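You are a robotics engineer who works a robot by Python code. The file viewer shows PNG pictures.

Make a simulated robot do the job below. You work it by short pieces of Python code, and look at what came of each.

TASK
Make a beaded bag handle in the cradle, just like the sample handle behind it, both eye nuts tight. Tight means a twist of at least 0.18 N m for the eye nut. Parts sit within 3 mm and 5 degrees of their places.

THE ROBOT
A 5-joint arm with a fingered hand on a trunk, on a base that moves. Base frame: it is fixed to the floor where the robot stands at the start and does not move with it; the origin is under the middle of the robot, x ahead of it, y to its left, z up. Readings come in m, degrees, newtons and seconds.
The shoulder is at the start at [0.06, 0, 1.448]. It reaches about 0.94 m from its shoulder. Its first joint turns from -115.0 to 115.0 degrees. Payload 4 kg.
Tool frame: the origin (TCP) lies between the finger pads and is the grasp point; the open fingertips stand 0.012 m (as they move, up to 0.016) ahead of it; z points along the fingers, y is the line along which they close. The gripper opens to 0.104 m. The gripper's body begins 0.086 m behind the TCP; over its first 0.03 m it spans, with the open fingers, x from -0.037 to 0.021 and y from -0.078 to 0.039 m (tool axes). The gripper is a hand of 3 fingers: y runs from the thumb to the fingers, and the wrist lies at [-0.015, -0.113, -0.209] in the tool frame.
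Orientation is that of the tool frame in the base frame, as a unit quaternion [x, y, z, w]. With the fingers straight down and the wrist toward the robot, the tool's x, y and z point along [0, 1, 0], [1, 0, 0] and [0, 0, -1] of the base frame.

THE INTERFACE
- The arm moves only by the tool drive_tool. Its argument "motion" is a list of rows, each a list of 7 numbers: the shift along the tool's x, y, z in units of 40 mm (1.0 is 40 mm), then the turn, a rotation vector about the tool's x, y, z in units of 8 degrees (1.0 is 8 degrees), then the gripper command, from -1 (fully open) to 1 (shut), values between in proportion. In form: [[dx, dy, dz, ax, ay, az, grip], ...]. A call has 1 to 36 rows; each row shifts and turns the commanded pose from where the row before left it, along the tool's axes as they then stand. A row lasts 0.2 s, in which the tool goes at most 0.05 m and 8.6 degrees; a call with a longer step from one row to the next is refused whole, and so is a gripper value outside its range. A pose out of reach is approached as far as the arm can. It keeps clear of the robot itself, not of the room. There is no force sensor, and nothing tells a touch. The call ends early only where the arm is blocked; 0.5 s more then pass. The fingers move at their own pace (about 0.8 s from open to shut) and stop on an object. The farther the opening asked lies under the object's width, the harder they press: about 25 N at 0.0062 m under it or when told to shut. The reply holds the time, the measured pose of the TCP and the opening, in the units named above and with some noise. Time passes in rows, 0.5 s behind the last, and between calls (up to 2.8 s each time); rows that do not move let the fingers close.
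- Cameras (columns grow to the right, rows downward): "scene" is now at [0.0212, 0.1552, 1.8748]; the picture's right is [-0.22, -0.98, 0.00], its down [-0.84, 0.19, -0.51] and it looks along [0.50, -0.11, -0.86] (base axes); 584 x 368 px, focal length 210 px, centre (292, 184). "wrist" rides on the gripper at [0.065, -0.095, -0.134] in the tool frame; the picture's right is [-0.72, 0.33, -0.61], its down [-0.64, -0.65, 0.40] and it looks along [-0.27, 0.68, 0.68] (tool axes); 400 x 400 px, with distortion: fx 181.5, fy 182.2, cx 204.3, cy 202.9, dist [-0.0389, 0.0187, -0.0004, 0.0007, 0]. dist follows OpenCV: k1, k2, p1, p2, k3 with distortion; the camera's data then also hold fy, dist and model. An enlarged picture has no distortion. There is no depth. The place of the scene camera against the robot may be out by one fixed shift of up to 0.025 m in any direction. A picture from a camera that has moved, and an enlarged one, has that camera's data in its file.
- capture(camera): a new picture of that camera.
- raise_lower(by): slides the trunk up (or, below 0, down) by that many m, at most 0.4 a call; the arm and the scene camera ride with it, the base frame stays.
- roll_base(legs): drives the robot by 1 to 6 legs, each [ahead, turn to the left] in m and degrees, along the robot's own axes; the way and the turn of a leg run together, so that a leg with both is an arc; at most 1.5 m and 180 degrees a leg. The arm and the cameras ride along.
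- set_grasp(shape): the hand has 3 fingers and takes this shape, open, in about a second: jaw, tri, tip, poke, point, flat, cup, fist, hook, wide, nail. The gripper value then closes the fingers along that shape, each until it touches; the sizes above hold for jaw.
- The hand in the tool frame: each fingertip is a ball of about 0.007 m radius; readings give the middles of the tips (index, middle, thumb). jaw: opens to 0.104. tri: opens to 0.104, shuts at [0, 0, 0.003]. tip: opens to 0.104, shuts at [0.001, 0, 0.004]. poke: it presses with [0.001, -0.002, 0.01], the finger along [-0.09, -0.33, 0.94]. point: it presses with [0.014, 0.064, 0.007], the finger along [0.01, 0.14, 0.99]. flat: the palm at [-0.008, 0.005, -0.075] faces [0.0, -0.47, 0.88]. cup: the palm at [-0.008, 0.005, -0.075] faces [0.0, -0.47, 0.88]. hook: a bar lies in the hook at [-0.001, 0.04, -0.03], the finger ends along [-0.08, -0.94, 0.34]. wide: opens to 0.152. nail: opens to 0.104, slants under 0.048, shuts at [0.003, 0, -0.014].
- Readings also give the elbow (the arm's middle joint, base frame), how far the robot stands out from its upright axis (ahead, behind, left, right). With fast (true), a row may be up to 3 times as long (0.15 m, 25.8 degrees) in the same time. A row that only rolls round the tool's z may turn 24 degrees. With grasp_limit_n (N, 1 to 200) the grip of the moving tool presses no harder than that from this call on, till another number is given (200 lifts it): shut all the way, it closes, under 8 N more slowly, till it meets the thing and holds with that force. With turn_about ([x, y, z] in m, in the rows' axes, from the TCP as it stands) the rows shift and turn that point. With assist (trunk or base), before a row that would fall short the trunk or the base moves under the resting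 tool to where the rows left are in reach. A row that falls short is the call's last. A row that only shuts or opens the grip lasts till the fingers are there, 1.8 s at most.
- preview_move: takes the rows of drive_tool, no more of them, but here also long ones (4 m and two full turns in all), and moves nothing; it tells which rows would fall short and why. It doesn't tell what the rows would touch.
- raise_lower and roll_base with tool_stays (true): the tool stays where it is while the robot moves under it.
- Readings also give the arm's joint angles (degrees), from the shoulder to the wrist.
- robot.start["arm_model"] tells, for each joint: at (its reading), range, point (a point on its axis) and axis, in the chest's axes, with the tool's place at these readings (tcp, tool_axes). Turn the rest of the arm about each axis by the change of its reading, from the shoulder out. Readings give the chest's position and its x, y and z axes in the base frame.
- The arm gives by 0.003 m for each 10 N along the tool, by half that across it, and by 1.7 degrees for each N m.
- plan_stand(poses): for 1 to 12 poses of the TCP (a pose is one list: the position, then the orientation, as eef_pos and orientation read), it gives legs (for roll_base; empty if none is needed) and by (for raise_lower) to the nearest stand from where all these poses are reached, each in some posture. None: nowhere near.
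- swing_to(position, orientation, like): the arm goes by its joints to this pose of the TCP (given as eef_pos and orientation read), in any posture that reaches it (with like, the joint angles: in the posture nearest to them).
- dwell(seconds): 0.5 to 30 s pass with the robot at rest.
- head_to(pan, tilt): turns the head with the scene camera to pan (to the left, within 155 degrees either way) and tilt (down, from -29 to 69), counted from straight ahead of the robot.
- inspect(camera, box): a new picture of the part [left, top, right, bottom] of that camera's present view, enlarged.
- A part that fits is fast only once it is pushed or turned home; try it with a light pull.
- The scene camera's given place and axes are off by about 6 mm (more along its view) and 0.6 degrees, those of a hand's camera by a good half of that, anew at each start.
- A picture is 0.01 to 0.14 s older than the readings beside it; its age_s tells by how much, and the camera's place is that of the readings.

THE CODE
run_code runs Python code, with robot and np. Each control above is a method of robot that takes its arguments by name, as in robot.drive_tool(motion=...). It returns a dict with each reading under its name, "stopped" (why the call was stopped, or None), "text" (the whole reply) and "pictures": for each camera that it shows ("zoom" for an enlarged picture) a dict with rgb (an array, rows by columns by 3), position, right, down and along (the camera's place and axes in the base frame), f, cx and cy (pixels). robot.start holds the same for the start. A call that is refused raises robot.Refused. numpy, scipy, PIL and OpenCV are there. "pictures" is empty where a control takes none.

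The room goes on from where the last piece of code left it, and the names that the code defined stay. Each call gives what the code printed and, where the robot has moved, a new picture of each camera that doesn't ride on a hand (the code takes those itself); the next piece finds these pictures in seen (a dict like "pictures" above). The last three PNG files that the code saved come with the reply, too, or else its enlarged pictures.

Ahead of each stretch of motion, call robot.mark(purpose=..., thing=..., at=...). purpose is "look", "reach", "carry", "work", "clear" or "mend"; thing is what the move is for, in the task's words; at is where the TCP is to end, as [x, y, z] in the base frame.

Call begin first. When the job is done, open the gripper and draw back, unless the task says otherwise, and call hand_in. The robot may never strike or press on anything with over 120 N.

Request:
begin()

```text
The code runs in /workdir/runs/start0.
t: 0.0
eef_pos: [0.1375, 0.2733, 0.9571]
orientation: [0.177, 0.953, 0.246, 0.021]
opening: 0.1037
shape: jaw
fingertips: [[0.0063, 0.0579, 0.0033], [-0.0111, 0.0593, 0.0037], [0.0002, -0.0584, 0.0023]]
joint angles: [-70.8, 101.0, 0.0, 127.9, 0.0, -114.4, 3.0]
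elbow: [0.1693, 0.3077, 1.3482]
trunk travel left (down, up): [-0.961, 0.029]
robot x, y, heading: [0.0, -0.0032, 0.0]
stands out: [0.286, 0.286, 0.39, 0.326]
chest position: [0.001, -0.0002, 1.4471]
chest axes: [[1.0, 0.0, 0.0], [0.0, 1.0, -0.0002], [0.0, 0.0002, 1.0]]
head pan, tilt: [-12.5, 59.3]
at 0 s; pictures: scene
```

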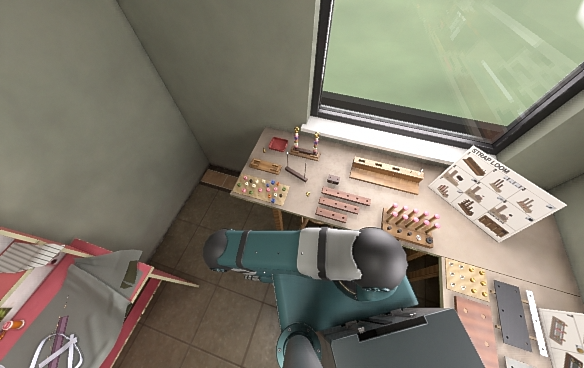

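```python
print(robot.start.keys())
for k,v in robot.start.items():
    if k not in ('pictures',): print(k, v)
p=robot.start['pictures']['scene']
print({k:v for k,v in p.items() if k!='rgb'})
r=robot.inspect(camera='scene', box=[225,115,355,215])
print(r['text'])
print({k:v for k,v in r['pictures']['zoom'].items() if k!='rgb'}, r['pictures']['zoom']['rgb'].shape)
```

```text
dict_keys(['stopped', 'text', 't', 'eef_pos', 'orientation', 'opening', 'shape', 'fingertips', 'joint angles', 'elbow', 'trunk travel left (down, up)', 'robot x, y, heading', 'stands out', 'chest position', 'chest axes', 'head pan, tilt', 'pictures', 'arm_model'])
stopped None
text t: 0.0
eef_pos: [0.1375, 0.2733, 0.9571]
orientation: [0.177, 0.953, 0.246, 0.021]
opening: 0.1037
shape: jaw
fingertips: [[0.0063, 0.0579, 0.0033], [-0.0111, 0.0593, 0.0037], [0.0002, -0.0584, 0.0023]]
joint angles: [-70.8, 101.0, 0.0, 127.9, 0.0, -114.4, 3.0]
elbow: [0.1693, 0.3077, 1.3482]
trunk travel left (down, up): [-0.961, 0.029]
robot x, y, heading: [0.0, -0.0032, 0.0]
stands out: [0.286, 0.286, 0.39, 0.326]
chest position: [0.001, -0.0002, 1.4471]
chest axes: [[1.0, 0.0, 0.0], [0.0, 1.0, -0.0002], [0.0, 0.0002, 1.0]]
head pan, tilt: [-12.5, 59.3]
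t 0.0
eef_pos [0.1375, 0.2733, 0.9571]
orientation [0.177, 0.953, 0.246, 0.021]
opening 0.1037
shape jaw
fingertips [[0.0063, 0.0579, 0.0033], [-0.0111, 0.0593, 0.0037], [0.0002, -0.0584, 0.0023]]
joint angles [-70.8, 101.0, 0.0, 127.9, 0.0, -114.4, 3.0]
elbow [0.1693, 0.3077, 1.3482]
trunk travel left (down, up) [-0.961, 0.029]
robot x, y, heading [0.0, -0.0032, 0.0]
stands out [0.286, 0.286, 0.39, 0.326]
chest position [0.001, -0.0002, 1.4471]
chest axes [[1.0, 0.0, 0.0], [0.0, 1.0, -0.0002], [0.0, 0.0002, 1.0]]
head pan, tilt [-12.5, 59.3]
arm_model {'at': [-70.82, 100.98, 0.0, 127.87, 0.0, -114.41, 3.03], 'range': [[-112.0, 112.0], [-18.0, 155.0], [0.0, 0.0], [2.0, 147.0], [0.0, 0.0], [-115.0, 115.0], [-172.0, 172.0]], 'point': [[0.06, -0.0003, -0.0999], [0.06, -0.0003, 0.0001], [0.0928, 0.0941, -0.0193], [0.1671, 0.3077, -0.1012], [0.1471, 0.2502, -0.204], [0.0875, 0.0788, -0.3627], [0.1084, 0.139, -0.3917]], 'axis': [[0.0, 0.0002, -1.0], [-0.9445, 0.3285, 0.0001], [0.0, 0.0, 0.0], [-0.9445, 0.3285, 0.0001], [0.0, 0.0, 0.0], [-0.9445, 0.3285, 0.0001], [0.299, 0.86, -0.4136]], 'slides': [False, False, False, False, False, False, False], 'tcp': [0.1372, 0.2733, -0.4914], 'tool_axes': [[-0.936, 0.3487, 0.0482], [0.3282, 0.8152, 0.4772], [0.1271, 0.4625, -0.8775]]}
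{'position': array([0.0212, 0.1552, 1.8748]), 'right': array([-2.167e-01, -9.762e-01,  2.000e-04]), 'down': array([-0.8394,  0.1862, -0.5105]), 'along': array([ 0.4984, -0.1108, -0.8599]), 'f': 209.7, 'cx': 292.0, 'cy': 184.0, 'age_s': 0.028}
3.68 times; it has an f, cx and cy of its own
{'position': array([0.0212, 0.1552, 1.8748]), 'right': array([-2.167e-01, -9.762e-01,  2.000e-04]), 'down': array([-0.8394,  0.1862, -0.5105]), 'along': array([ 0.4984, -0.1108, -0.8599]), 'f': 771.6, 'cx': 299.4, 'cy': 253.9, 'age_s': 0.028} (368, 584, 3)
at 0 s; pictures: 002_zoom.png
```

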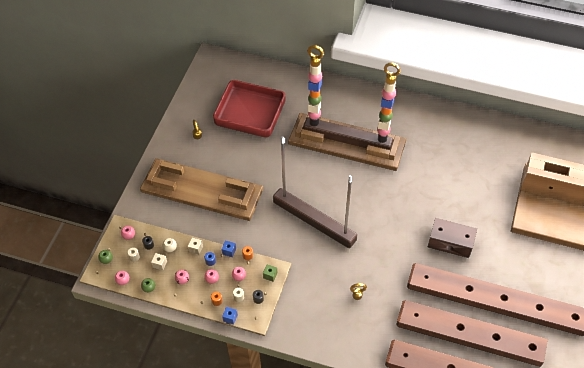

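```python
from PIL import Image
import cv2
def zoom(cam, box, name=None, scale=2):
    r=robot.inspect(camera=cam, box=box)
    p=r['pictures']['zoom']
    if name:
        im=Image.fromarray(p['rgb'])
        im=im.resize((im.width*scale,im.height*scale),Image.LANCZOS)
        im.save(name)
    return p
z1=zoom('scene',[282,120,332,165],'a.png')
z2=zoom('scene',[230,168,295,208],'b.png')
z3=zoom('scene',[245,135,320,200],'c.png')
for z in (z1,z2,z3): print(z['rgb'].shape,z['f'],z['cx'],z['cy'])
```

```text
(368, 584, 3) 1714.8 169.3 523.4
(368, 584, 3) 1884.0 557.0 148.1
(368, 584, 3) 1187.2 345.8 277.4
at 0 s; pictures: a.png, b.png, c.png
```

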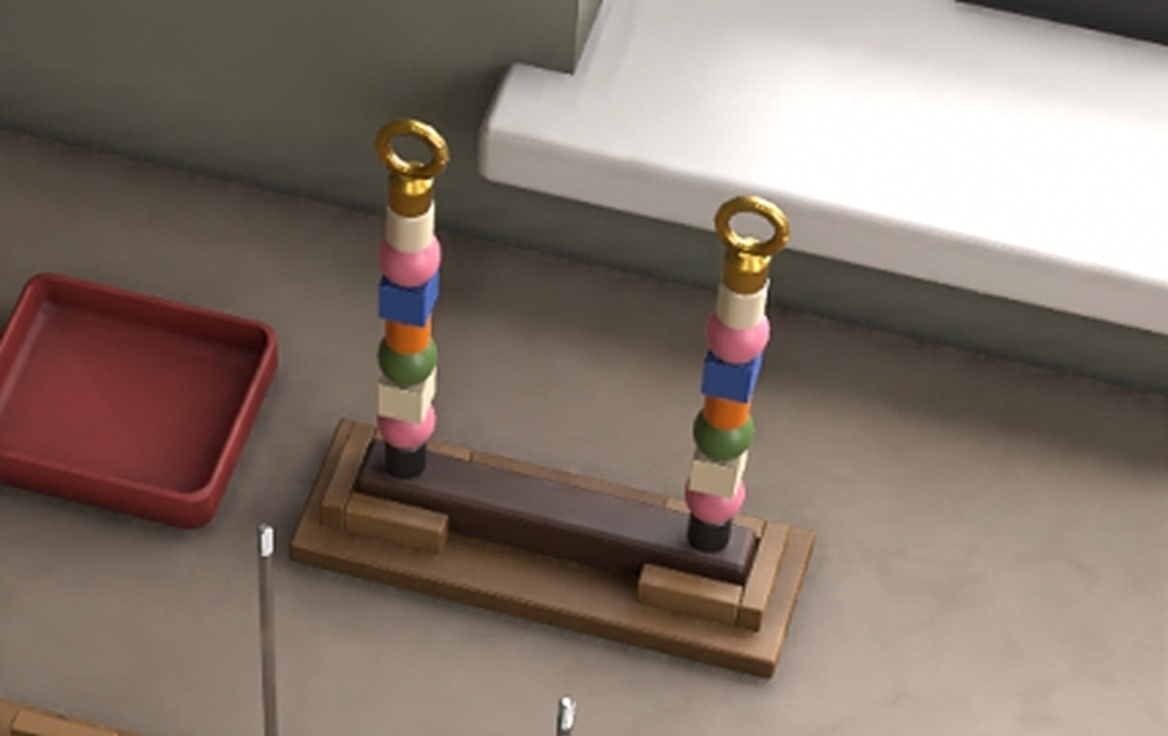

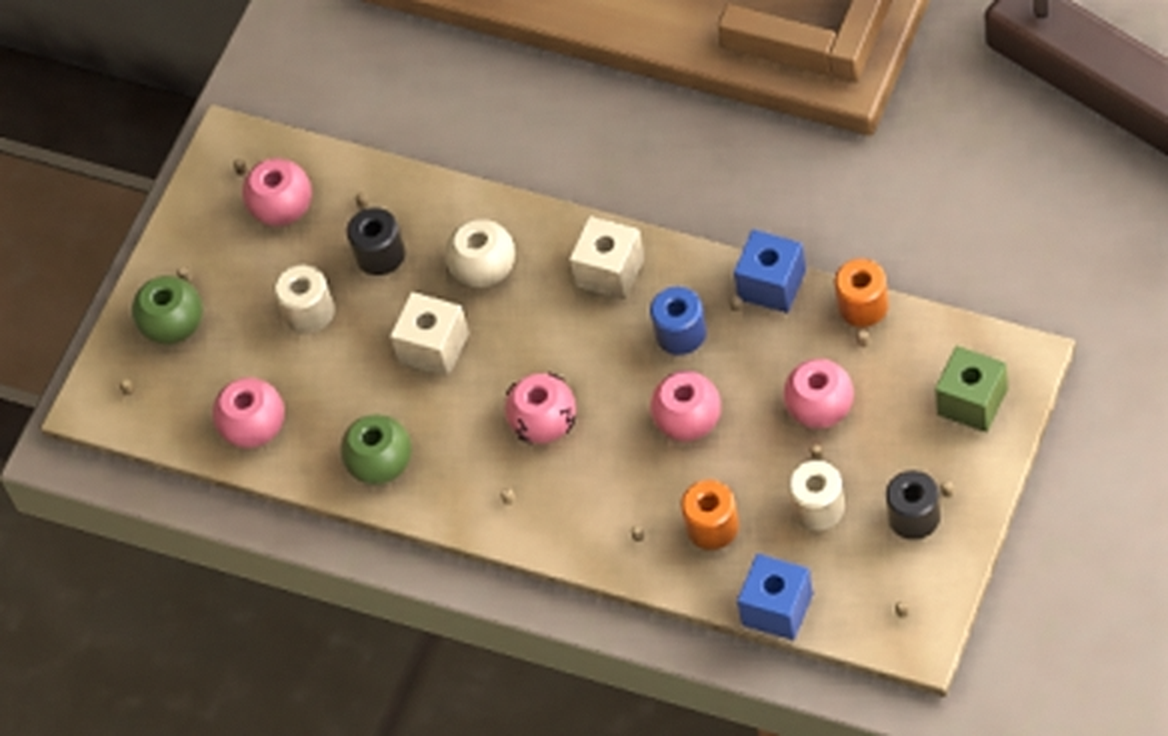

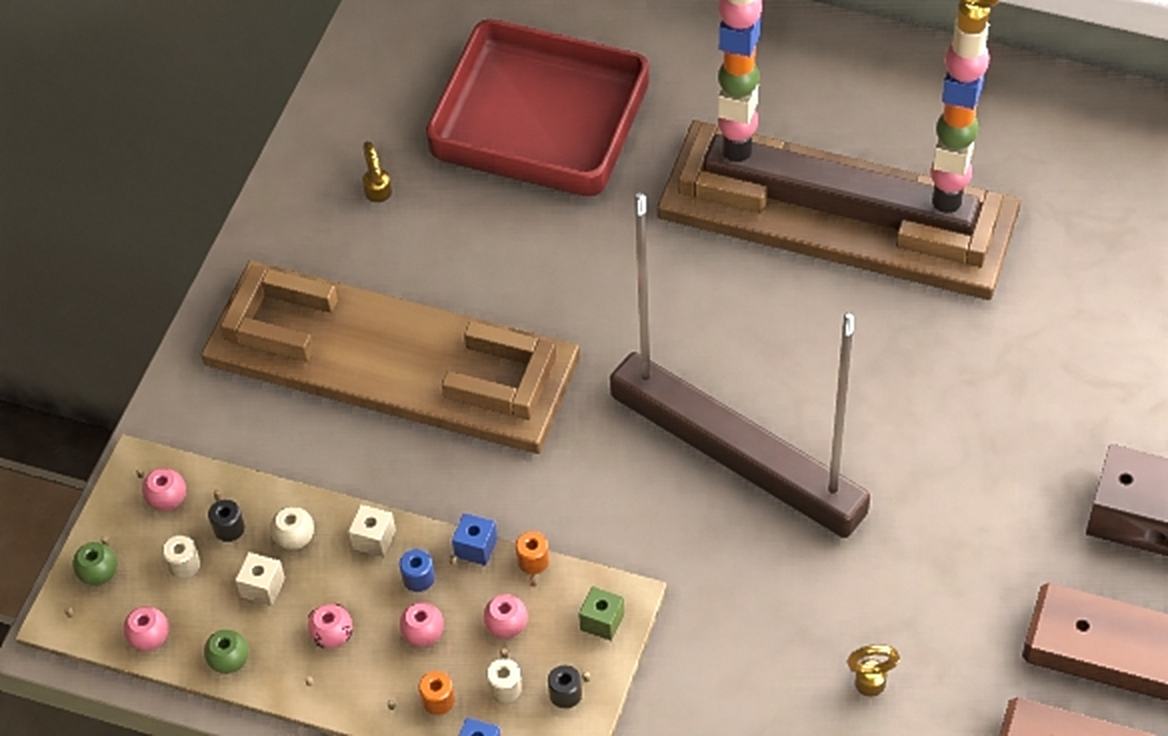

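```python
r=robot.capture(camera='wrist')
w0=r['pictures']['wrist']
print({k:v for k,v in w0.items() if k!='rgb'})
Image.fromarray(w0['rgb']).resize((1000,1000),Image.LANCZOS).save('a.png')
s0=robot.capture(camera='scene')['pictures']['scene']
Image.fromarray(s0['rgb']).resize((584*2,368*2),Image.LANCZOS).save('b.png')
print(r.keys())
import os; print(os.listdir('.'))
```

```text
{'position': array([0.0285, 0.1562, 1.0313]), 'right': array([ 0.7028, -0.2677,  0.6591]), 'down': array([ 0.4363, -0.5696, -0.6966]), 'along': array([ 0.562 ,  0.777 , -0.2836]), 'f': 181.5, 'cx': 204.3, 'cy': 202.9, 'fy': 182.2, 'dist': array([-0.0389,  0.0187, -0.0004,  0.0007,  0.    ]), 'model': 'radial', 'age_s': 0.03}
dict_keys(['stopped', 'text', 'taken', 'pictures'])
['now.json', '.link', '.new', 'a.png', '.mark', 'c.png', '.shown', 'printed.txt', 'pics', 'b.png']
at 0 s; pictures: a.png, b.png
```

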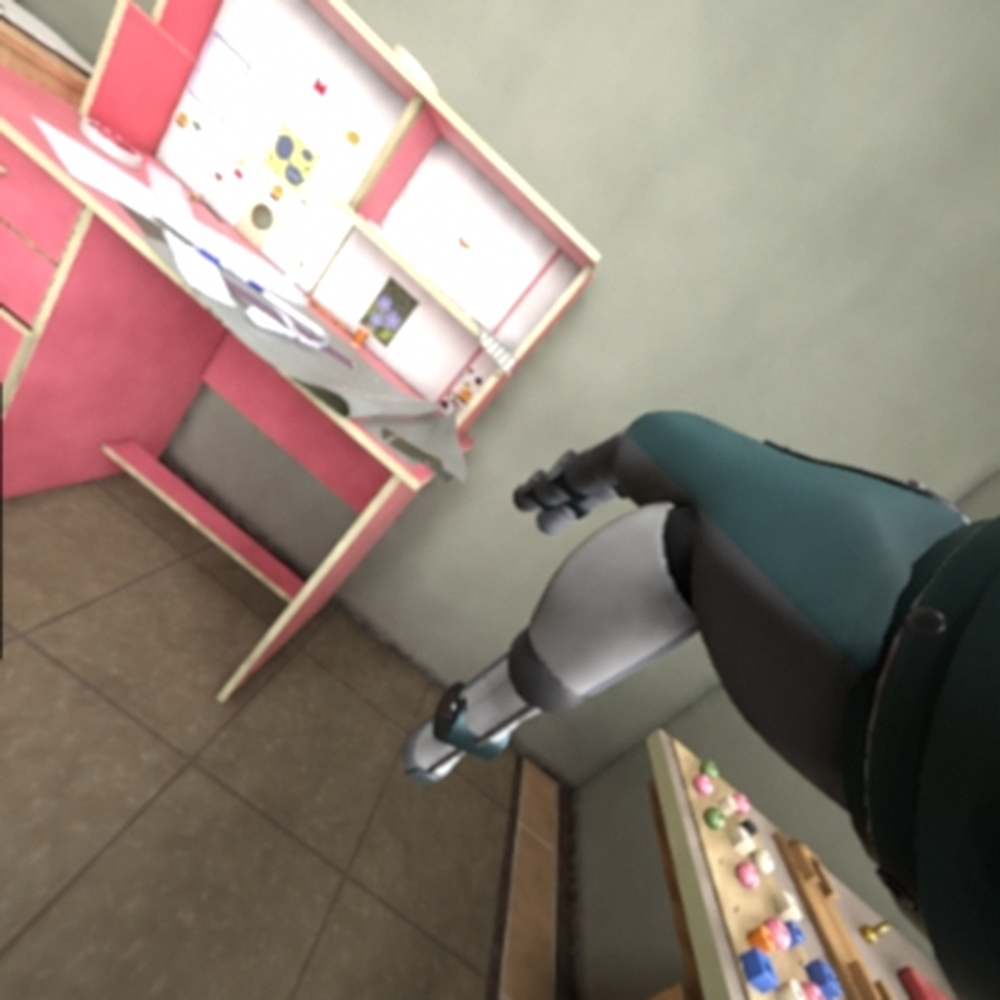

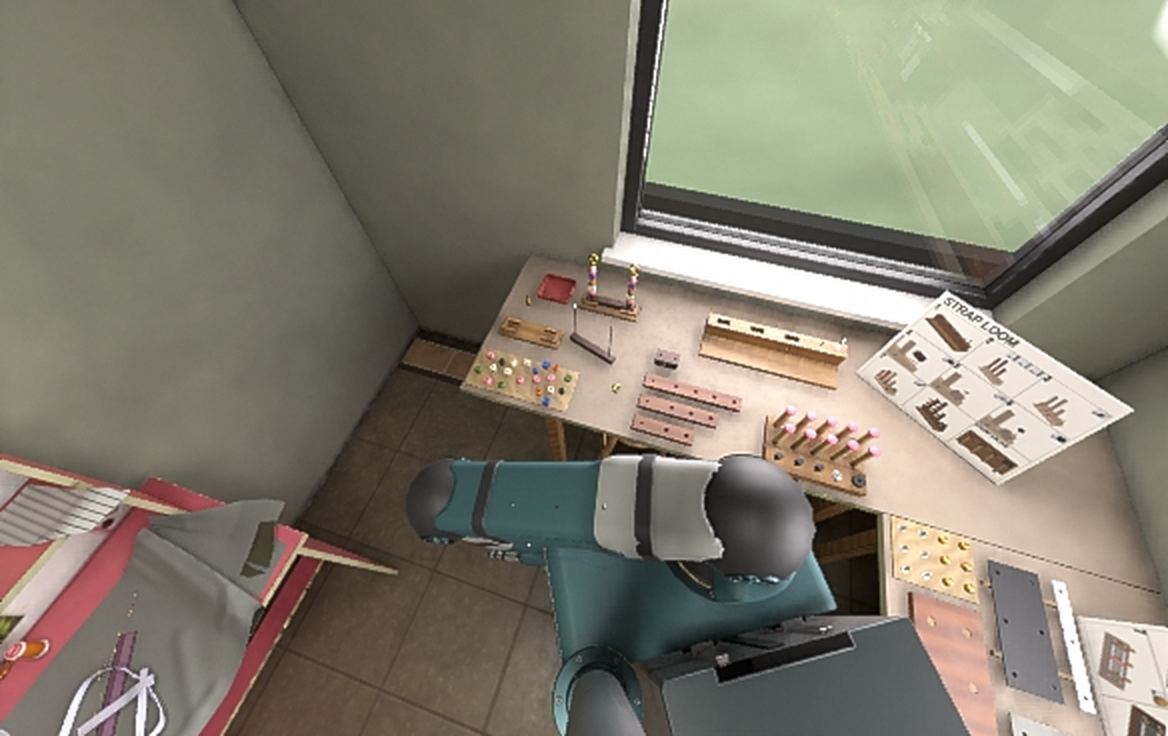

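```python
zw=zoom('wrist',[255,285,385,400],'a.png',scale=3)
print({k:v for k,v in zw.items() if k!='rgb'}, zw['rgb'].shape)
zf=zoom('wrist',[150,160,290,320],'b.png',scale=3)
```

```text
{'position': array([0.0285, 0.1562, 1.0313]), 'right': array([ 0.7028, -0.2677,  0.6591]), 'down': array([ 0.4363, -0.5696, -0.6966]), 'along': array([ 0.562 ,  0.777 , -0.2836]), 'f': 546.7, 'cx': -154.0, 'cy': -226.1, 'age_s': 0.03} (400, 400, 3)
at 0 s; pictures: a.png, b.png
```

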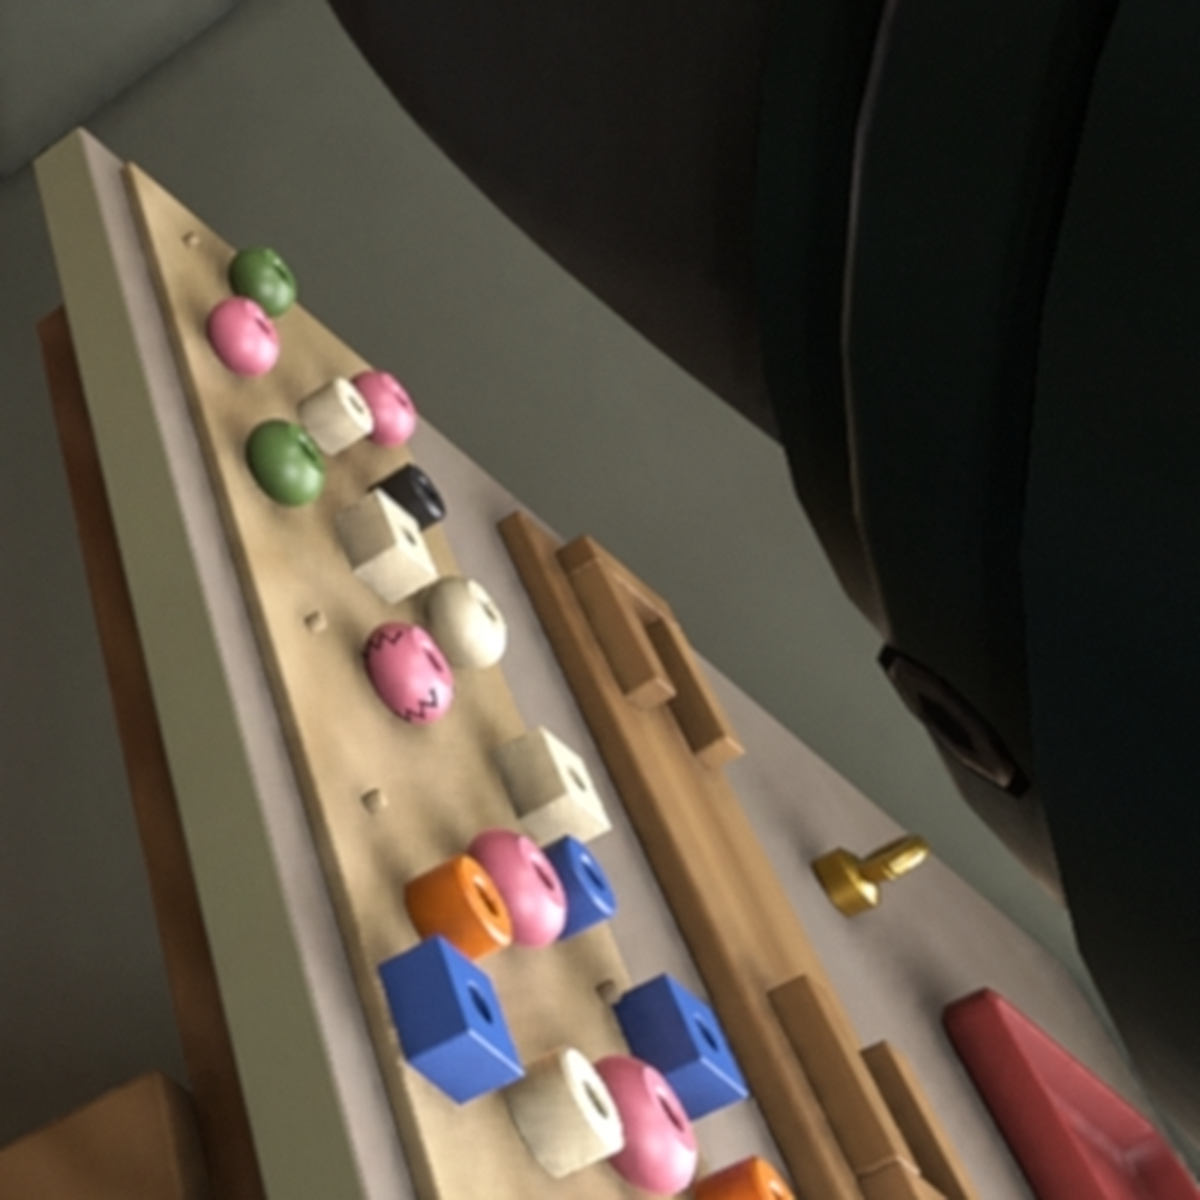

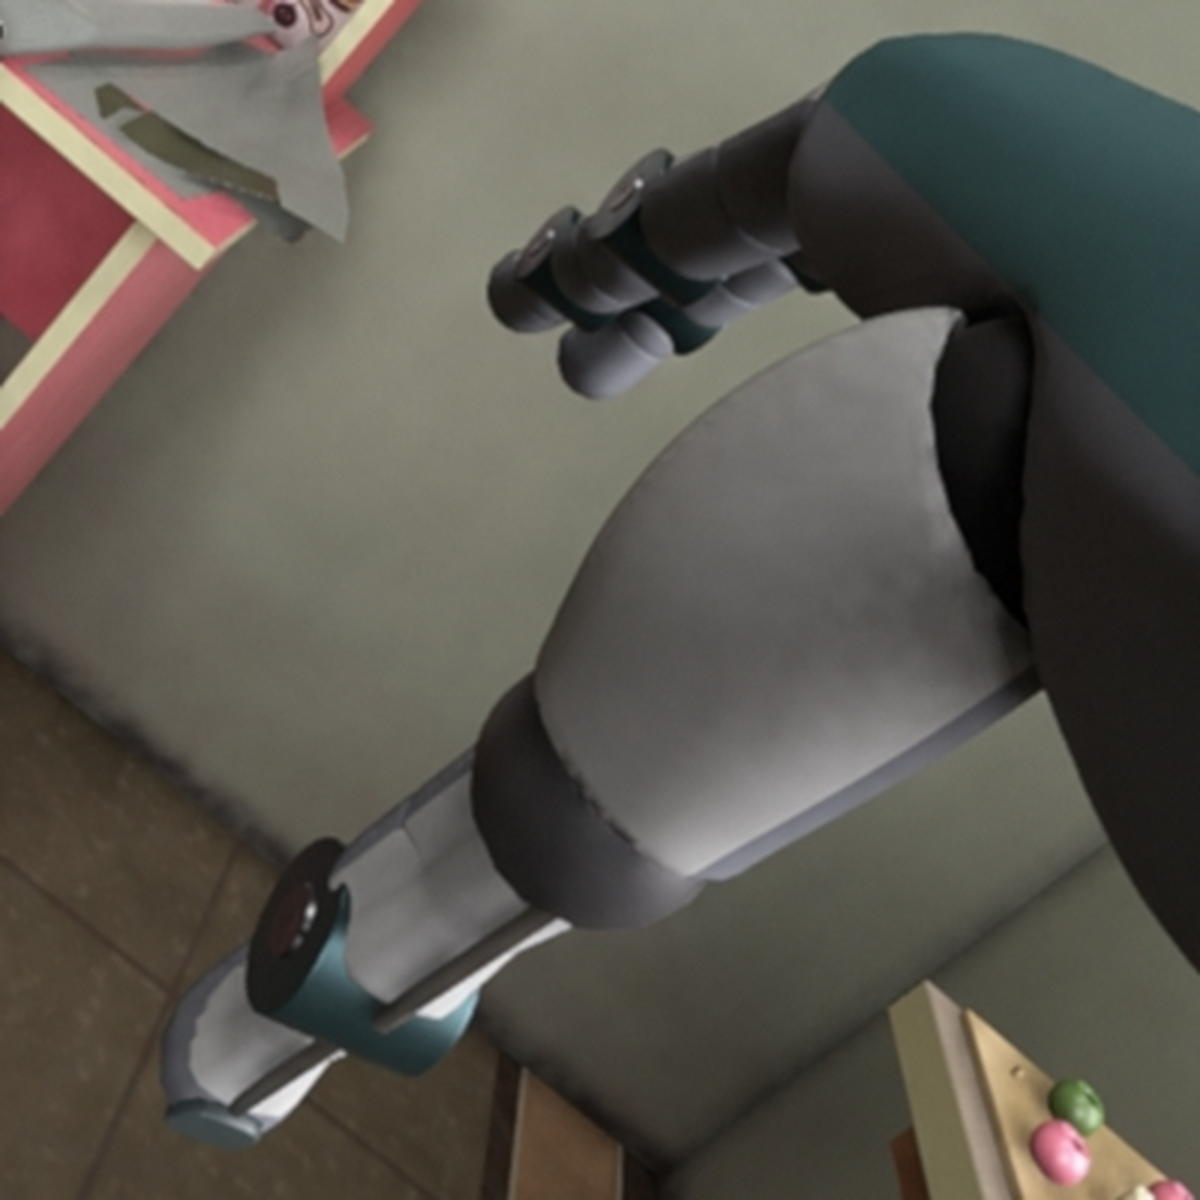

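```python
def ray(p,u,v,s=1):
    u=(u+0.5)/s-0.5; v=(v+0.5)/s-0.5
    if 'dist' in p:
        K=np.array([[p['f'],0,p['cx']],[0,p['fy'],p['cy']],[0,0,1]])
        x,y=cv2.undistortPoints(np.array([[[u,v]]],float),K,np.array(p['dist']))[0,0]
    else:
        x=(u-p['cx'])/p['f']; y=(v-p['cy'])/p['f']
    d=p['along']+x*p['right']+y*p['down']
    return np.array(p['position']),d/np.linalg.norm(d)
def tri(rays):
    A=np.zeros((3,3));b=np.zeros(3)
    for o,d in rays:
        M=np.eye(3)-np.outer(d,d);A+=M;b+=M@o
    X=np.linalg.solve(A,b)
    return X,[np.linalg.norm(np.cross(X-o,d)) for o,d in rays]
def onz(r,z):
    o,d=r; return o+d*(z-o[2])/d[2]
pairs={'ccube1':((426,321),(411,541)),'ccube2':((604,244),(577,782)),'bcubeN':((773,584),(479,1003)),'bcubeF':((768,257),(707,1040)),'orN':((708,501),(485,902)),'ccyl2':((815,483),(595,1095)),'ccyl1':((301,286),(355,404)),'bcyl':((676,307),(592,879)),'boardc':((44,430),(131,163)),'tablec':((4,474),(80,128)),'peg':((507,494),(319,620))}
np.set_printoptions(precision=4,suppress=True,linewidth=150)
for k,(a,b) in pairs.items():
    print(k,*tri([ray(z2,*a,2),ray(zw,*b,3)]))
```

```text
ccube1 [0.6828 0.2533 0.7984] [np.float64(0.012597024908969601), np.float64(0.012597024908969676)]
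ccube2 [0.7014 0.1919 0.7975] [np.float64(0.012910904298899793), np.float64(0.01291090429889977)]
bcubeN [0.5652 0.1584 0.7964] [np.float64(0.012988488871509619), np.float64(0.012988488871509583)]
bcubeF [0.6862 0.139  0.7964] [np.float64(0.012832380120723071), np.float64(0.012832380120723116)]
orN [0.599  0.1737 0.7959] [np.float64(0.012946837123839306), np.float64(0.012946837123839232)]
ccyl2 [0.5982 0.139  0.7971] [np.float64(0.013026943018337083), np.float64(0.013026943018337064)]
ccyl1 [0.7038 0.2931 0.7992] [np.float64(0.013789821773179103), np.float64(0.013789821773179098)]
bcyl [0.6729 0.1723 0.7965] [np.float64(0.013025999867462461), np.float64(0.01302599986746248)]
boardc [0.6752 0.3832 0.7832] [np.float64(0.013824226533232422), np.float64(0.013824226533232556)]
tablec [0.6649 0.399  0.7763] [np.float64(0.014322039882831334), np.float64(0.014322039882831481)]
peg [0.6207 0.2377 0.7841] [np.float64(0.013382079223262438), np.float64(0.013382079223262438)]
at 0 s; pictures: none, as the robot has not moved
```

```python
zt=0.778
def S(p,u,v,z,s=2): return onz(ray(p,u,v,s),z)
for k,(u,v,z) in {'cradle NL':(203,356,zt+.008),'cradle NR':(539,446,zt+.008),'cradle FR':(579,347,zt+.008),'cradle FL':(251,261,zt+.008),
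 'rodL base':(646,377,zt+.02),'rodR base':(833,490,zt+.02),'nutL':(377,192,zt),'nutR':(870,686,zt),'sample NL':(659,212,zt+.008),'sample NR':(991,291,zt+.008),'tray':(540,110,zt),
 'sampleL':(737,153,zt+.028),'sampleR':(947,203,zt+.028)}.items():
    print(k,S(z3,u,v,z))
# rod height
for b,t in (((646,377),(641,196)),((833,490),(849,315))):
    B=S(z3,*b,zt+.02)
    X,e=tri([(B,np.array([0,0,1.])),ray(z3,*t,2)]); print(X,e)
B=S(z1,405,466,zt+.028)
for v in (440,420,385,350,320,285,250,215,178,120):
    X,e=tri([(B,np.array([0,0,1.])),ray(z1,408,v,2)]); print(v,X,e)
for k,(a,b) in pairs.items():
    o,d=ray(z2,*a,2); o2,d2=ray(zw,*b,3); n=np.cross(d,d2); n/=np.linalg.norm(n); print(k,n,(o2-o)@n)
```

```text
cradle NL [0.8387 0.2547 0.786 ]
cradle NR [0.7385 0.0817 0.786 ]
cradle FR [0.7991 0.0475 0.786 ]
cradle FL [0.8996 0.2201 0.786 ]
rodL base [0.7626 0.0165 0.798 ]
rodR base [ 0.6687 -0.0661  0.798 ]
nutL [0.9409 0.1415 0.778 ]
nutR [ 0.5597 -0.0593  0.778 ]
sample NL [ 0.8838 -0.0167  0.786 ]
sample NR [ 0.7866 -0.1897  0.786 ]
tray [0.9824 0.0358 0.778 ]
sampleL [ 0.9008 -0.067   0.806 ]
sampleR [ 0.8386 -0.1763  0.806 ]
[0.7626 0.0164 0.9539] [np.float64(4.6941818161089364e-05), np.float64(4.694181816110484e-05)]
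[ 0.6688 -0.0659  0.955 ] [np.float64(0.0001859288830376592), np.float64(0.00018592888303772226)]
440 [ 0.9007 -0.0679  0.8218] [np.float64(0.0004660855518386266), np.float64(0.0004660855518386099)]
420 [ 0.9008 -0.0678  0.8338] [np.float64(0.0003617244944451287), np.float64(0.0003617244944451143)]
385 [ 0.9008 -0.0676  0.8543] [np.float64(0.00018281107552690684), np.float64(0.0001828110755270053)]
350 [ 0.9009 -0.0675  0.8742] [np.float64(8.474617713356478e-06), np.float64(8.47461771330181e-06)]
320 [ 0.9009 -0.0673  0.8909] [np.float64(0.0001374453758448069), np.float64(0.00013744537584494068)]
285 [ 0.9009 -0.0672  0.9099] [np.float64(0.00030373507840495377), np.float64(0.00030373507840489756)]
250 [ 0.901  -0.067   0.9285] [np.float64(0.000465920555569024), np.float64(0.0004659205555691119)]
215 [ 0.901  -0.0669  0.9466] [np.float64(0.0006241518408214185), np.float64(0.0006241518408213414)]
178 [ 0.9011 -0.0667  0.9653] [np.float64(0.0007872834700965921), np.float64(0.0007872834700965378)]
120 [ 0.9011 -0.0665  0.9936] [np.float64(0.0010348127872600499), np.float64(0.0010348127872600243)]
ccube1 [ 0.176  -0.9839  0.0302] -0.025194049817939265
ccube2 [ 0.0825 -0.9961  0.0301] -0.02582180859779956
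bcubeN [ 0.0415 -0.9987  0.03  ] -0.0259769777430192
bcubeF [ 0.0039 -0.9996  0.0293] -0.02566476024144619
orN [ 0.0657 -0.9974  0.0301] -0.025893674247678536
ccyl2 [ 0.0049 -0.9995  0.0297] -0.02605388603667414
ccyl1 [ 0.2292 -0.9728  0.0335] -0.027579643546358213
bcyl [ 0.0562 -0.998   0.0302] -0.02605199973492494
boardc [ 0.3618 -0.9316  0.0348] -0.02764845306646498
tablec [ 0.3883 -0.9208  0.0362] -0.028644079765662776
peg [ 0.1714 -0.9847  0.032 ] -0.026764158446524872
at 0 s; pictures: none, as the robot has not moved
```

```python
off=np.array([0,0.026,0])
th=np.radians(-30); n_t=np.array([np.cos(th),np.sin(th),0]); l_t=np.array([-np.sin(th),np.cos(th),0])
def uv(P): return np.array([P@n_t,P@l_t,P[2]])
for k,(u,v,z) in {'corner':(418,330,0),'wall floor':(300,510,0),'deskleg':(395,572,0),'desk top':(305,535,.75),'desk cloth':(282,500,.75),'box':(402,366,0),'box2':(462,385,0),'tableedge':(880,512,.778),'table2':(885,610,.778),'leg':(560,460,.3)}.items():
    P=S(s0,u,v,z)+off; print(k,P,uv(P))
# triangulate desk corners with the wrist picture
for k,(a,b) in {'desk top corner':((305,535),(417,487)),'desk leg foot':((395,572),(222,698)),'corner':((418,330),(572,788)),'cloth':((282,500),(462,478))}.items():
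    o,d=ray(s0,*a,2); X,e=tri([(o+off,d),ray(w0,*b,2.5)]); print(k,X,uv(X),e)
za=zoom('scene',[100,150,330,368],'a.png')
zb=zoom('scene',[296,184,320,204],'b.png')
zc=zoom('scene',[252,140,276,160],'c.png')
```

```text
corner [1.5464 0.7799 0.    ] [0.9493 1.4486 0.    ]
wall floor [0.679  1.2968 0.    ] [-0.0603  1.4625  0.    ]
deskleg [0.3411 0.8931 0.    ] [-0.1511  0.944   0.    ]
desk top [0.3489 0.8307 0.75  ] [-0.1132  0.8939  0.75  ]
desk cloth [0.4529 0.8998 0.75  ] [-0.0577  1.0057  0.75  ]
box [ 1.3288  0.8657 -0.    ] [ 0.7179  1.4141 -0.    ]
box2 [1.1475 0.5682 0.    ] [0.7096 1.0658 0.    ]
tableedge [ 0.0832 -0.598   0.778 ] [ 0.3711 -0.4763  0.778 ]
table2 [-0.1121 -0.4871  0.778 ] [ 0.1465 -0.4779  0.778 ]
leg [0.5529 0.1599 0.3   ] [0.3989 0.4149 0.3   ]
desk top corner [0.3544 0.8528 0.7151] [-0.1195  0.9158  0.7151] [np.float64(0.005002565745148585), np.float64(0.005002565745148588)]
desk leg foot [ 0.3441  0.9125 -0.0466] [-0.1583  0.9623 -0.0466] [np.float64(0.005244324307896164), np.float64(0.005244324307896245)]
corner [1.5349 0.7789 0.0124] [0.9398 1.442  0.0124] [np.float64(0.0033098728736053293), np.float64(0.003309872873605219)]
cloth [0.4414 0.8992 0.7574] [-0.0673  0.9994  0.7574] [np.float64(0.009593155590341535), np.float64(0.009593155590341539)]
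at 0 s; pictures: a.png, b.png, c.png
```

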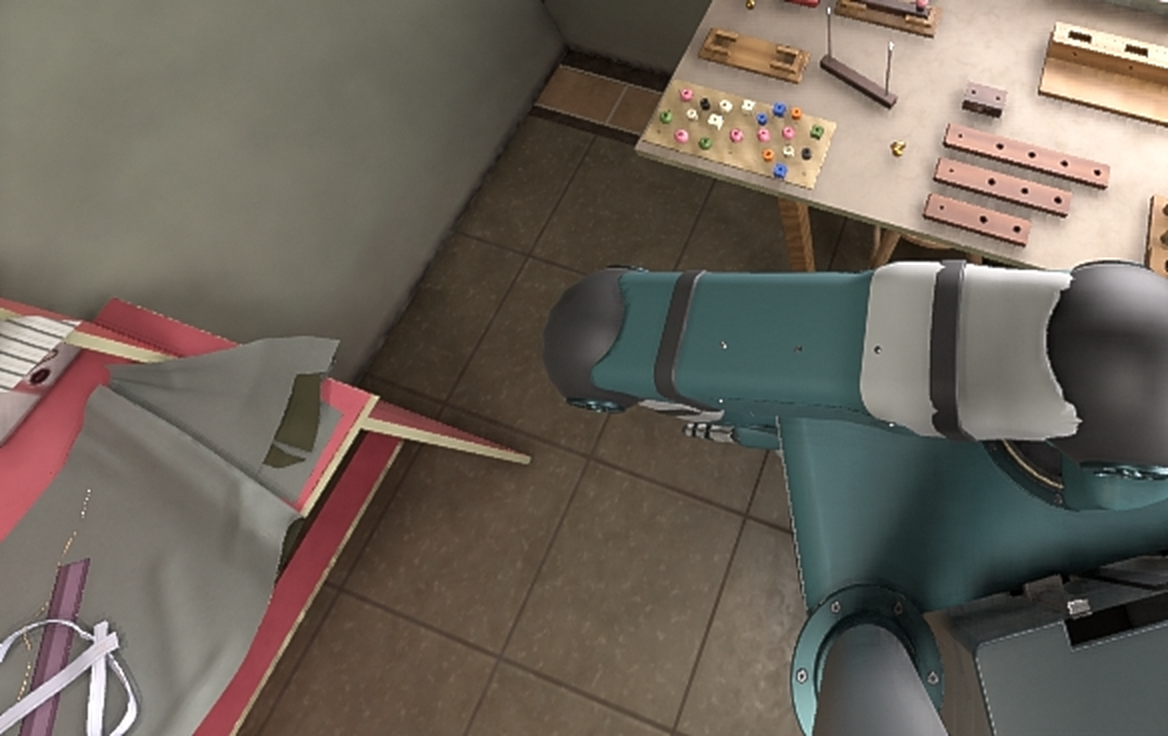

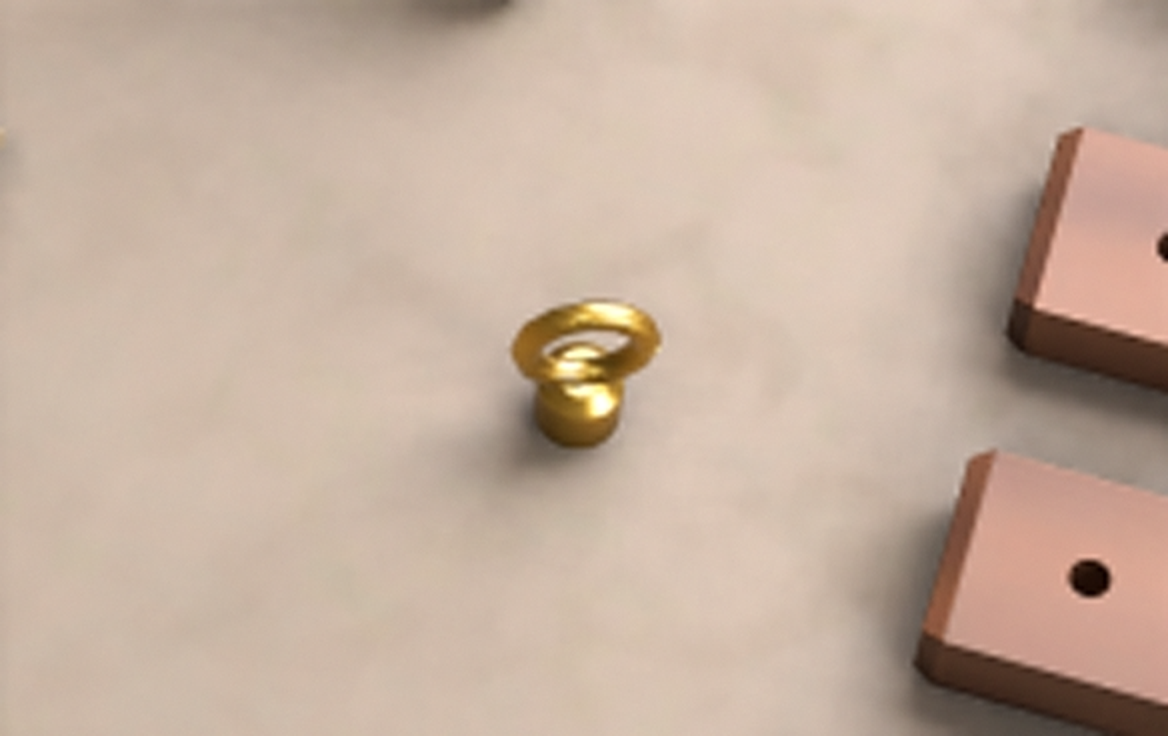

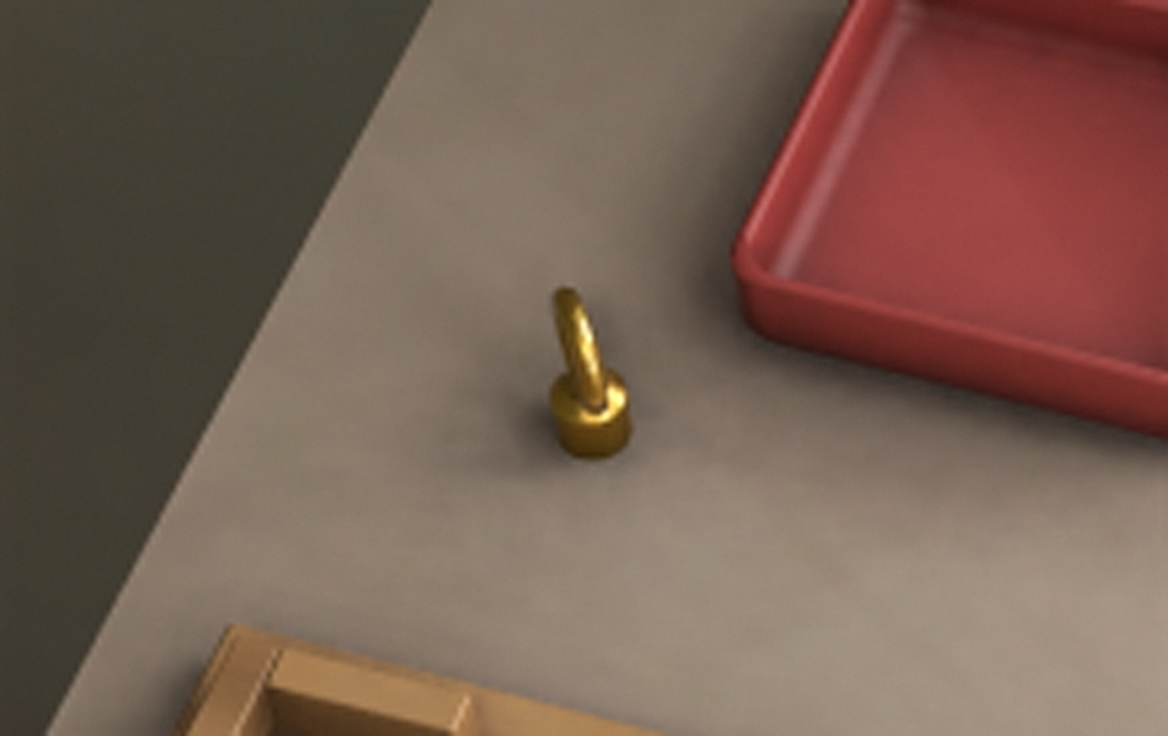

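```python
for z in (0.2,0.3,0.4,0.5):
    print(z,[S(s0,u,v,z)+off for (u,v) in ((548,550),(560,650),(835,607),(815,562))])
zl=zoom('scene',[255,195,345,250],'a.png')
zr=zoom('scene',[250,230,450,368],'b.png')
for z in (0,0.3,0.5,0.7):
    print('leg',z,[uv(S(s0,u,v,z)+off) for (u,v) in ((545,420),(560,424),(552,458),(568,458))])
```

```text
0.2 [array([0.2598, 0.266 , 0.2   ]), array([-0.0517,  0.2804,  0.2   ]), array([-0.1366, -0.675 ,  0.2   ]), array([ 0.009 , -0.6772,  0.2   ])]
0.3 [array([0.2456, 0.261 , 0.3   ]), array([-0.0473,  0.2744,  0.3   ]), array([-0.1272, -0.6239,  0.3   ]), array([ 0.0097, -0.626 ,  0.3   ])]
0.4 [array([0.2313, 0.2559, 0.4   ]), array([-0.043 ,  0.2685,  0.4   ]), array([-0.1178, -0.5728,  0.4   ]), array([ 0.0105, -0.5747,  0.4   ])]
0.5 [array([0.2171, 0.2508, 0.5   ]), array([-0.0386,  0.2626,  0.5   ]), array([-0.1083, -0.5217,  0.5   ]), array([ 0.0112, -0.5235,  0.5   ])]
leg 0 [array([0.6553, 0.597 , 0.    ]), array([0.6574, 0.5208, 0.    ]), array([0.4865, 0.5004, 0.    ]), array([ 0.5087,  0.4299, -0.    ])]
leg 0.3 [array([0.5389, 0.5283, 0.3   ]), array([0.5407, 0.4643, 0.3   ]), array([0.3971, 0.4471, 0.3   ]), array([0.4157, 0.388 , 0.3   ])]
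leg 0.5 [array([0.4613, 0.4824, 0.5   ]), array([0.4628, 0.4266, 0.5   ]), array([0.3375, 0.4116, 0.5   ]), array([0.3538, 0.36  , 0.5   ])]
leg 0.7 [array([0.3837, 0.4366, 0.7   ]), array([0.385 , 0.3889, 0.7   ]), array([0.2779, 0.3761, 0.7   ]), array([0.2918, 0.332 , 0.7   ])]
at 0 s; pictures: a.png, b.png
```

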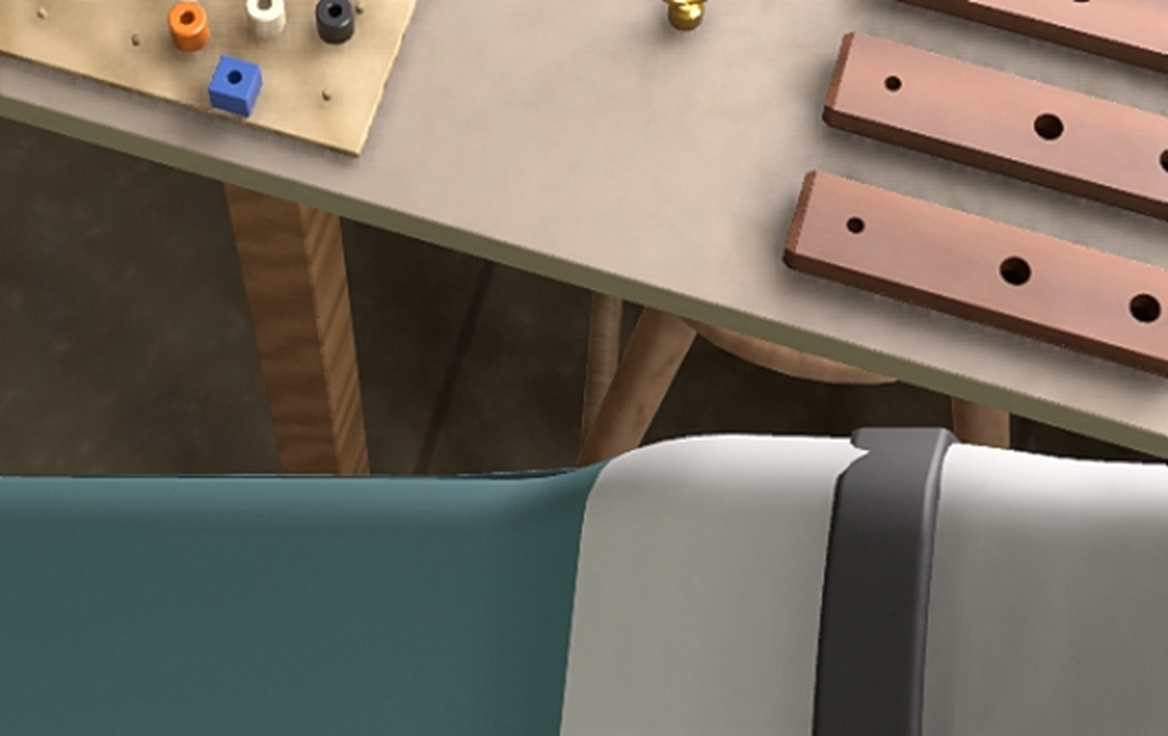

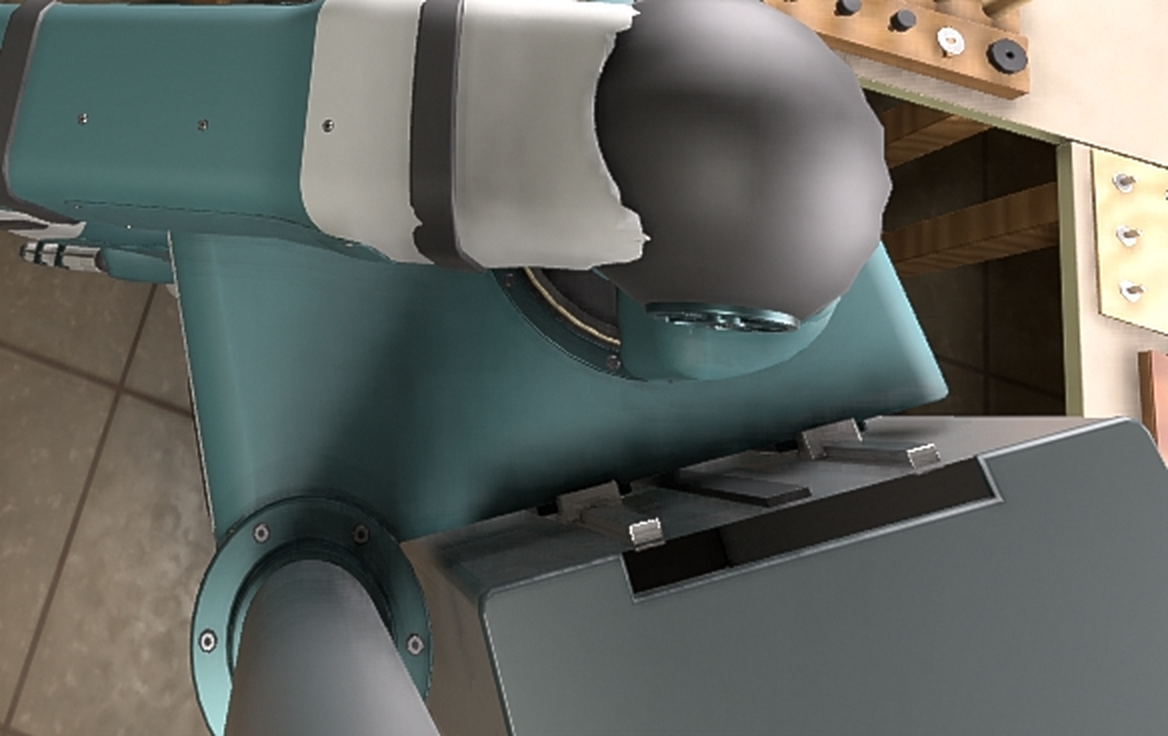

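```python
def proj(p,X):
    X=np.atleast_2d(X)-p['position']
    x=X@p['right']/(X@p['along']); y=X@p['down']/(X@p['along'])
    if 'dist' in p:
        k1,k2,p1,p2,k3=p['dist']; r2=x*x+y*y; f=1+k1*r2+k2*r2*r2
        x,y=x*f+2*p1*x*y+p2*(r2+2*x*x), y*f+p1*(r2+2*y*y)+2*p2*x*y
        return np.c_[p['f']*x+p['cx'],p['fy']*y+p['cy']]
    return np.c_[p['f']*x+p['cx'],p['f']*y+p['cy']]
def rectify(p,u0,u1,v0,v1,z,res=0.00025,off=np.zeros(3),grid=0.01):
    us=np.arange(u1,u0,-res); vs=np.arange(v1,v0,-res)
    U,V=np.meshgrid(us,vs,indexing='ij')
    X=U[...,None]*n_t+V[...,None]*l_t+np.array([0,0,z])-off
    px=proj(p,X.reshape(-1,3)).reshape(*U.shape,2).astype(np.float32)
    im=cv2.remap(p['rgb'],px[...,0],px[...,1],cv2.INTER_CUBIC)
    im=np.ascontiguousarray(im)
    if grid:
        for u in np.arange(np.ceil(u0/grid)*grid,u1,grid):
            y=int(round((u1-u)/res)); cv2.line(im,(0,y),(8,y),(255,255,0),1); 
            if round(u/grid)%2==0: cv2.putText(im,'%.3f'%u,(10,y+4),0,0.4,(255,255,0),1)
        for v in np.arange(np.ceil(v0/grid)*grid,v1,grid):
            x=int(round((v1-v)/res)); cv2.line(im,(x,0),(x,8),(255,255,0),1)
            if round(v/grid)%2==0: cv2.putText(im,'%.3f'%v,(x-18,20),0,0.4,(255,255,0),1)
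    return im
Image.fromarray(rectify(z2,0.37,0.57,0.36,0.70,0.798,off=off)).save('a.png')
Image.fromarray(rectify(z3,0.46,0.78,0.22,0.70,0.798,res=0.0004,off=off)).save('b.png')
```

```text
at 0 s; pictures: a.png, b.png
```

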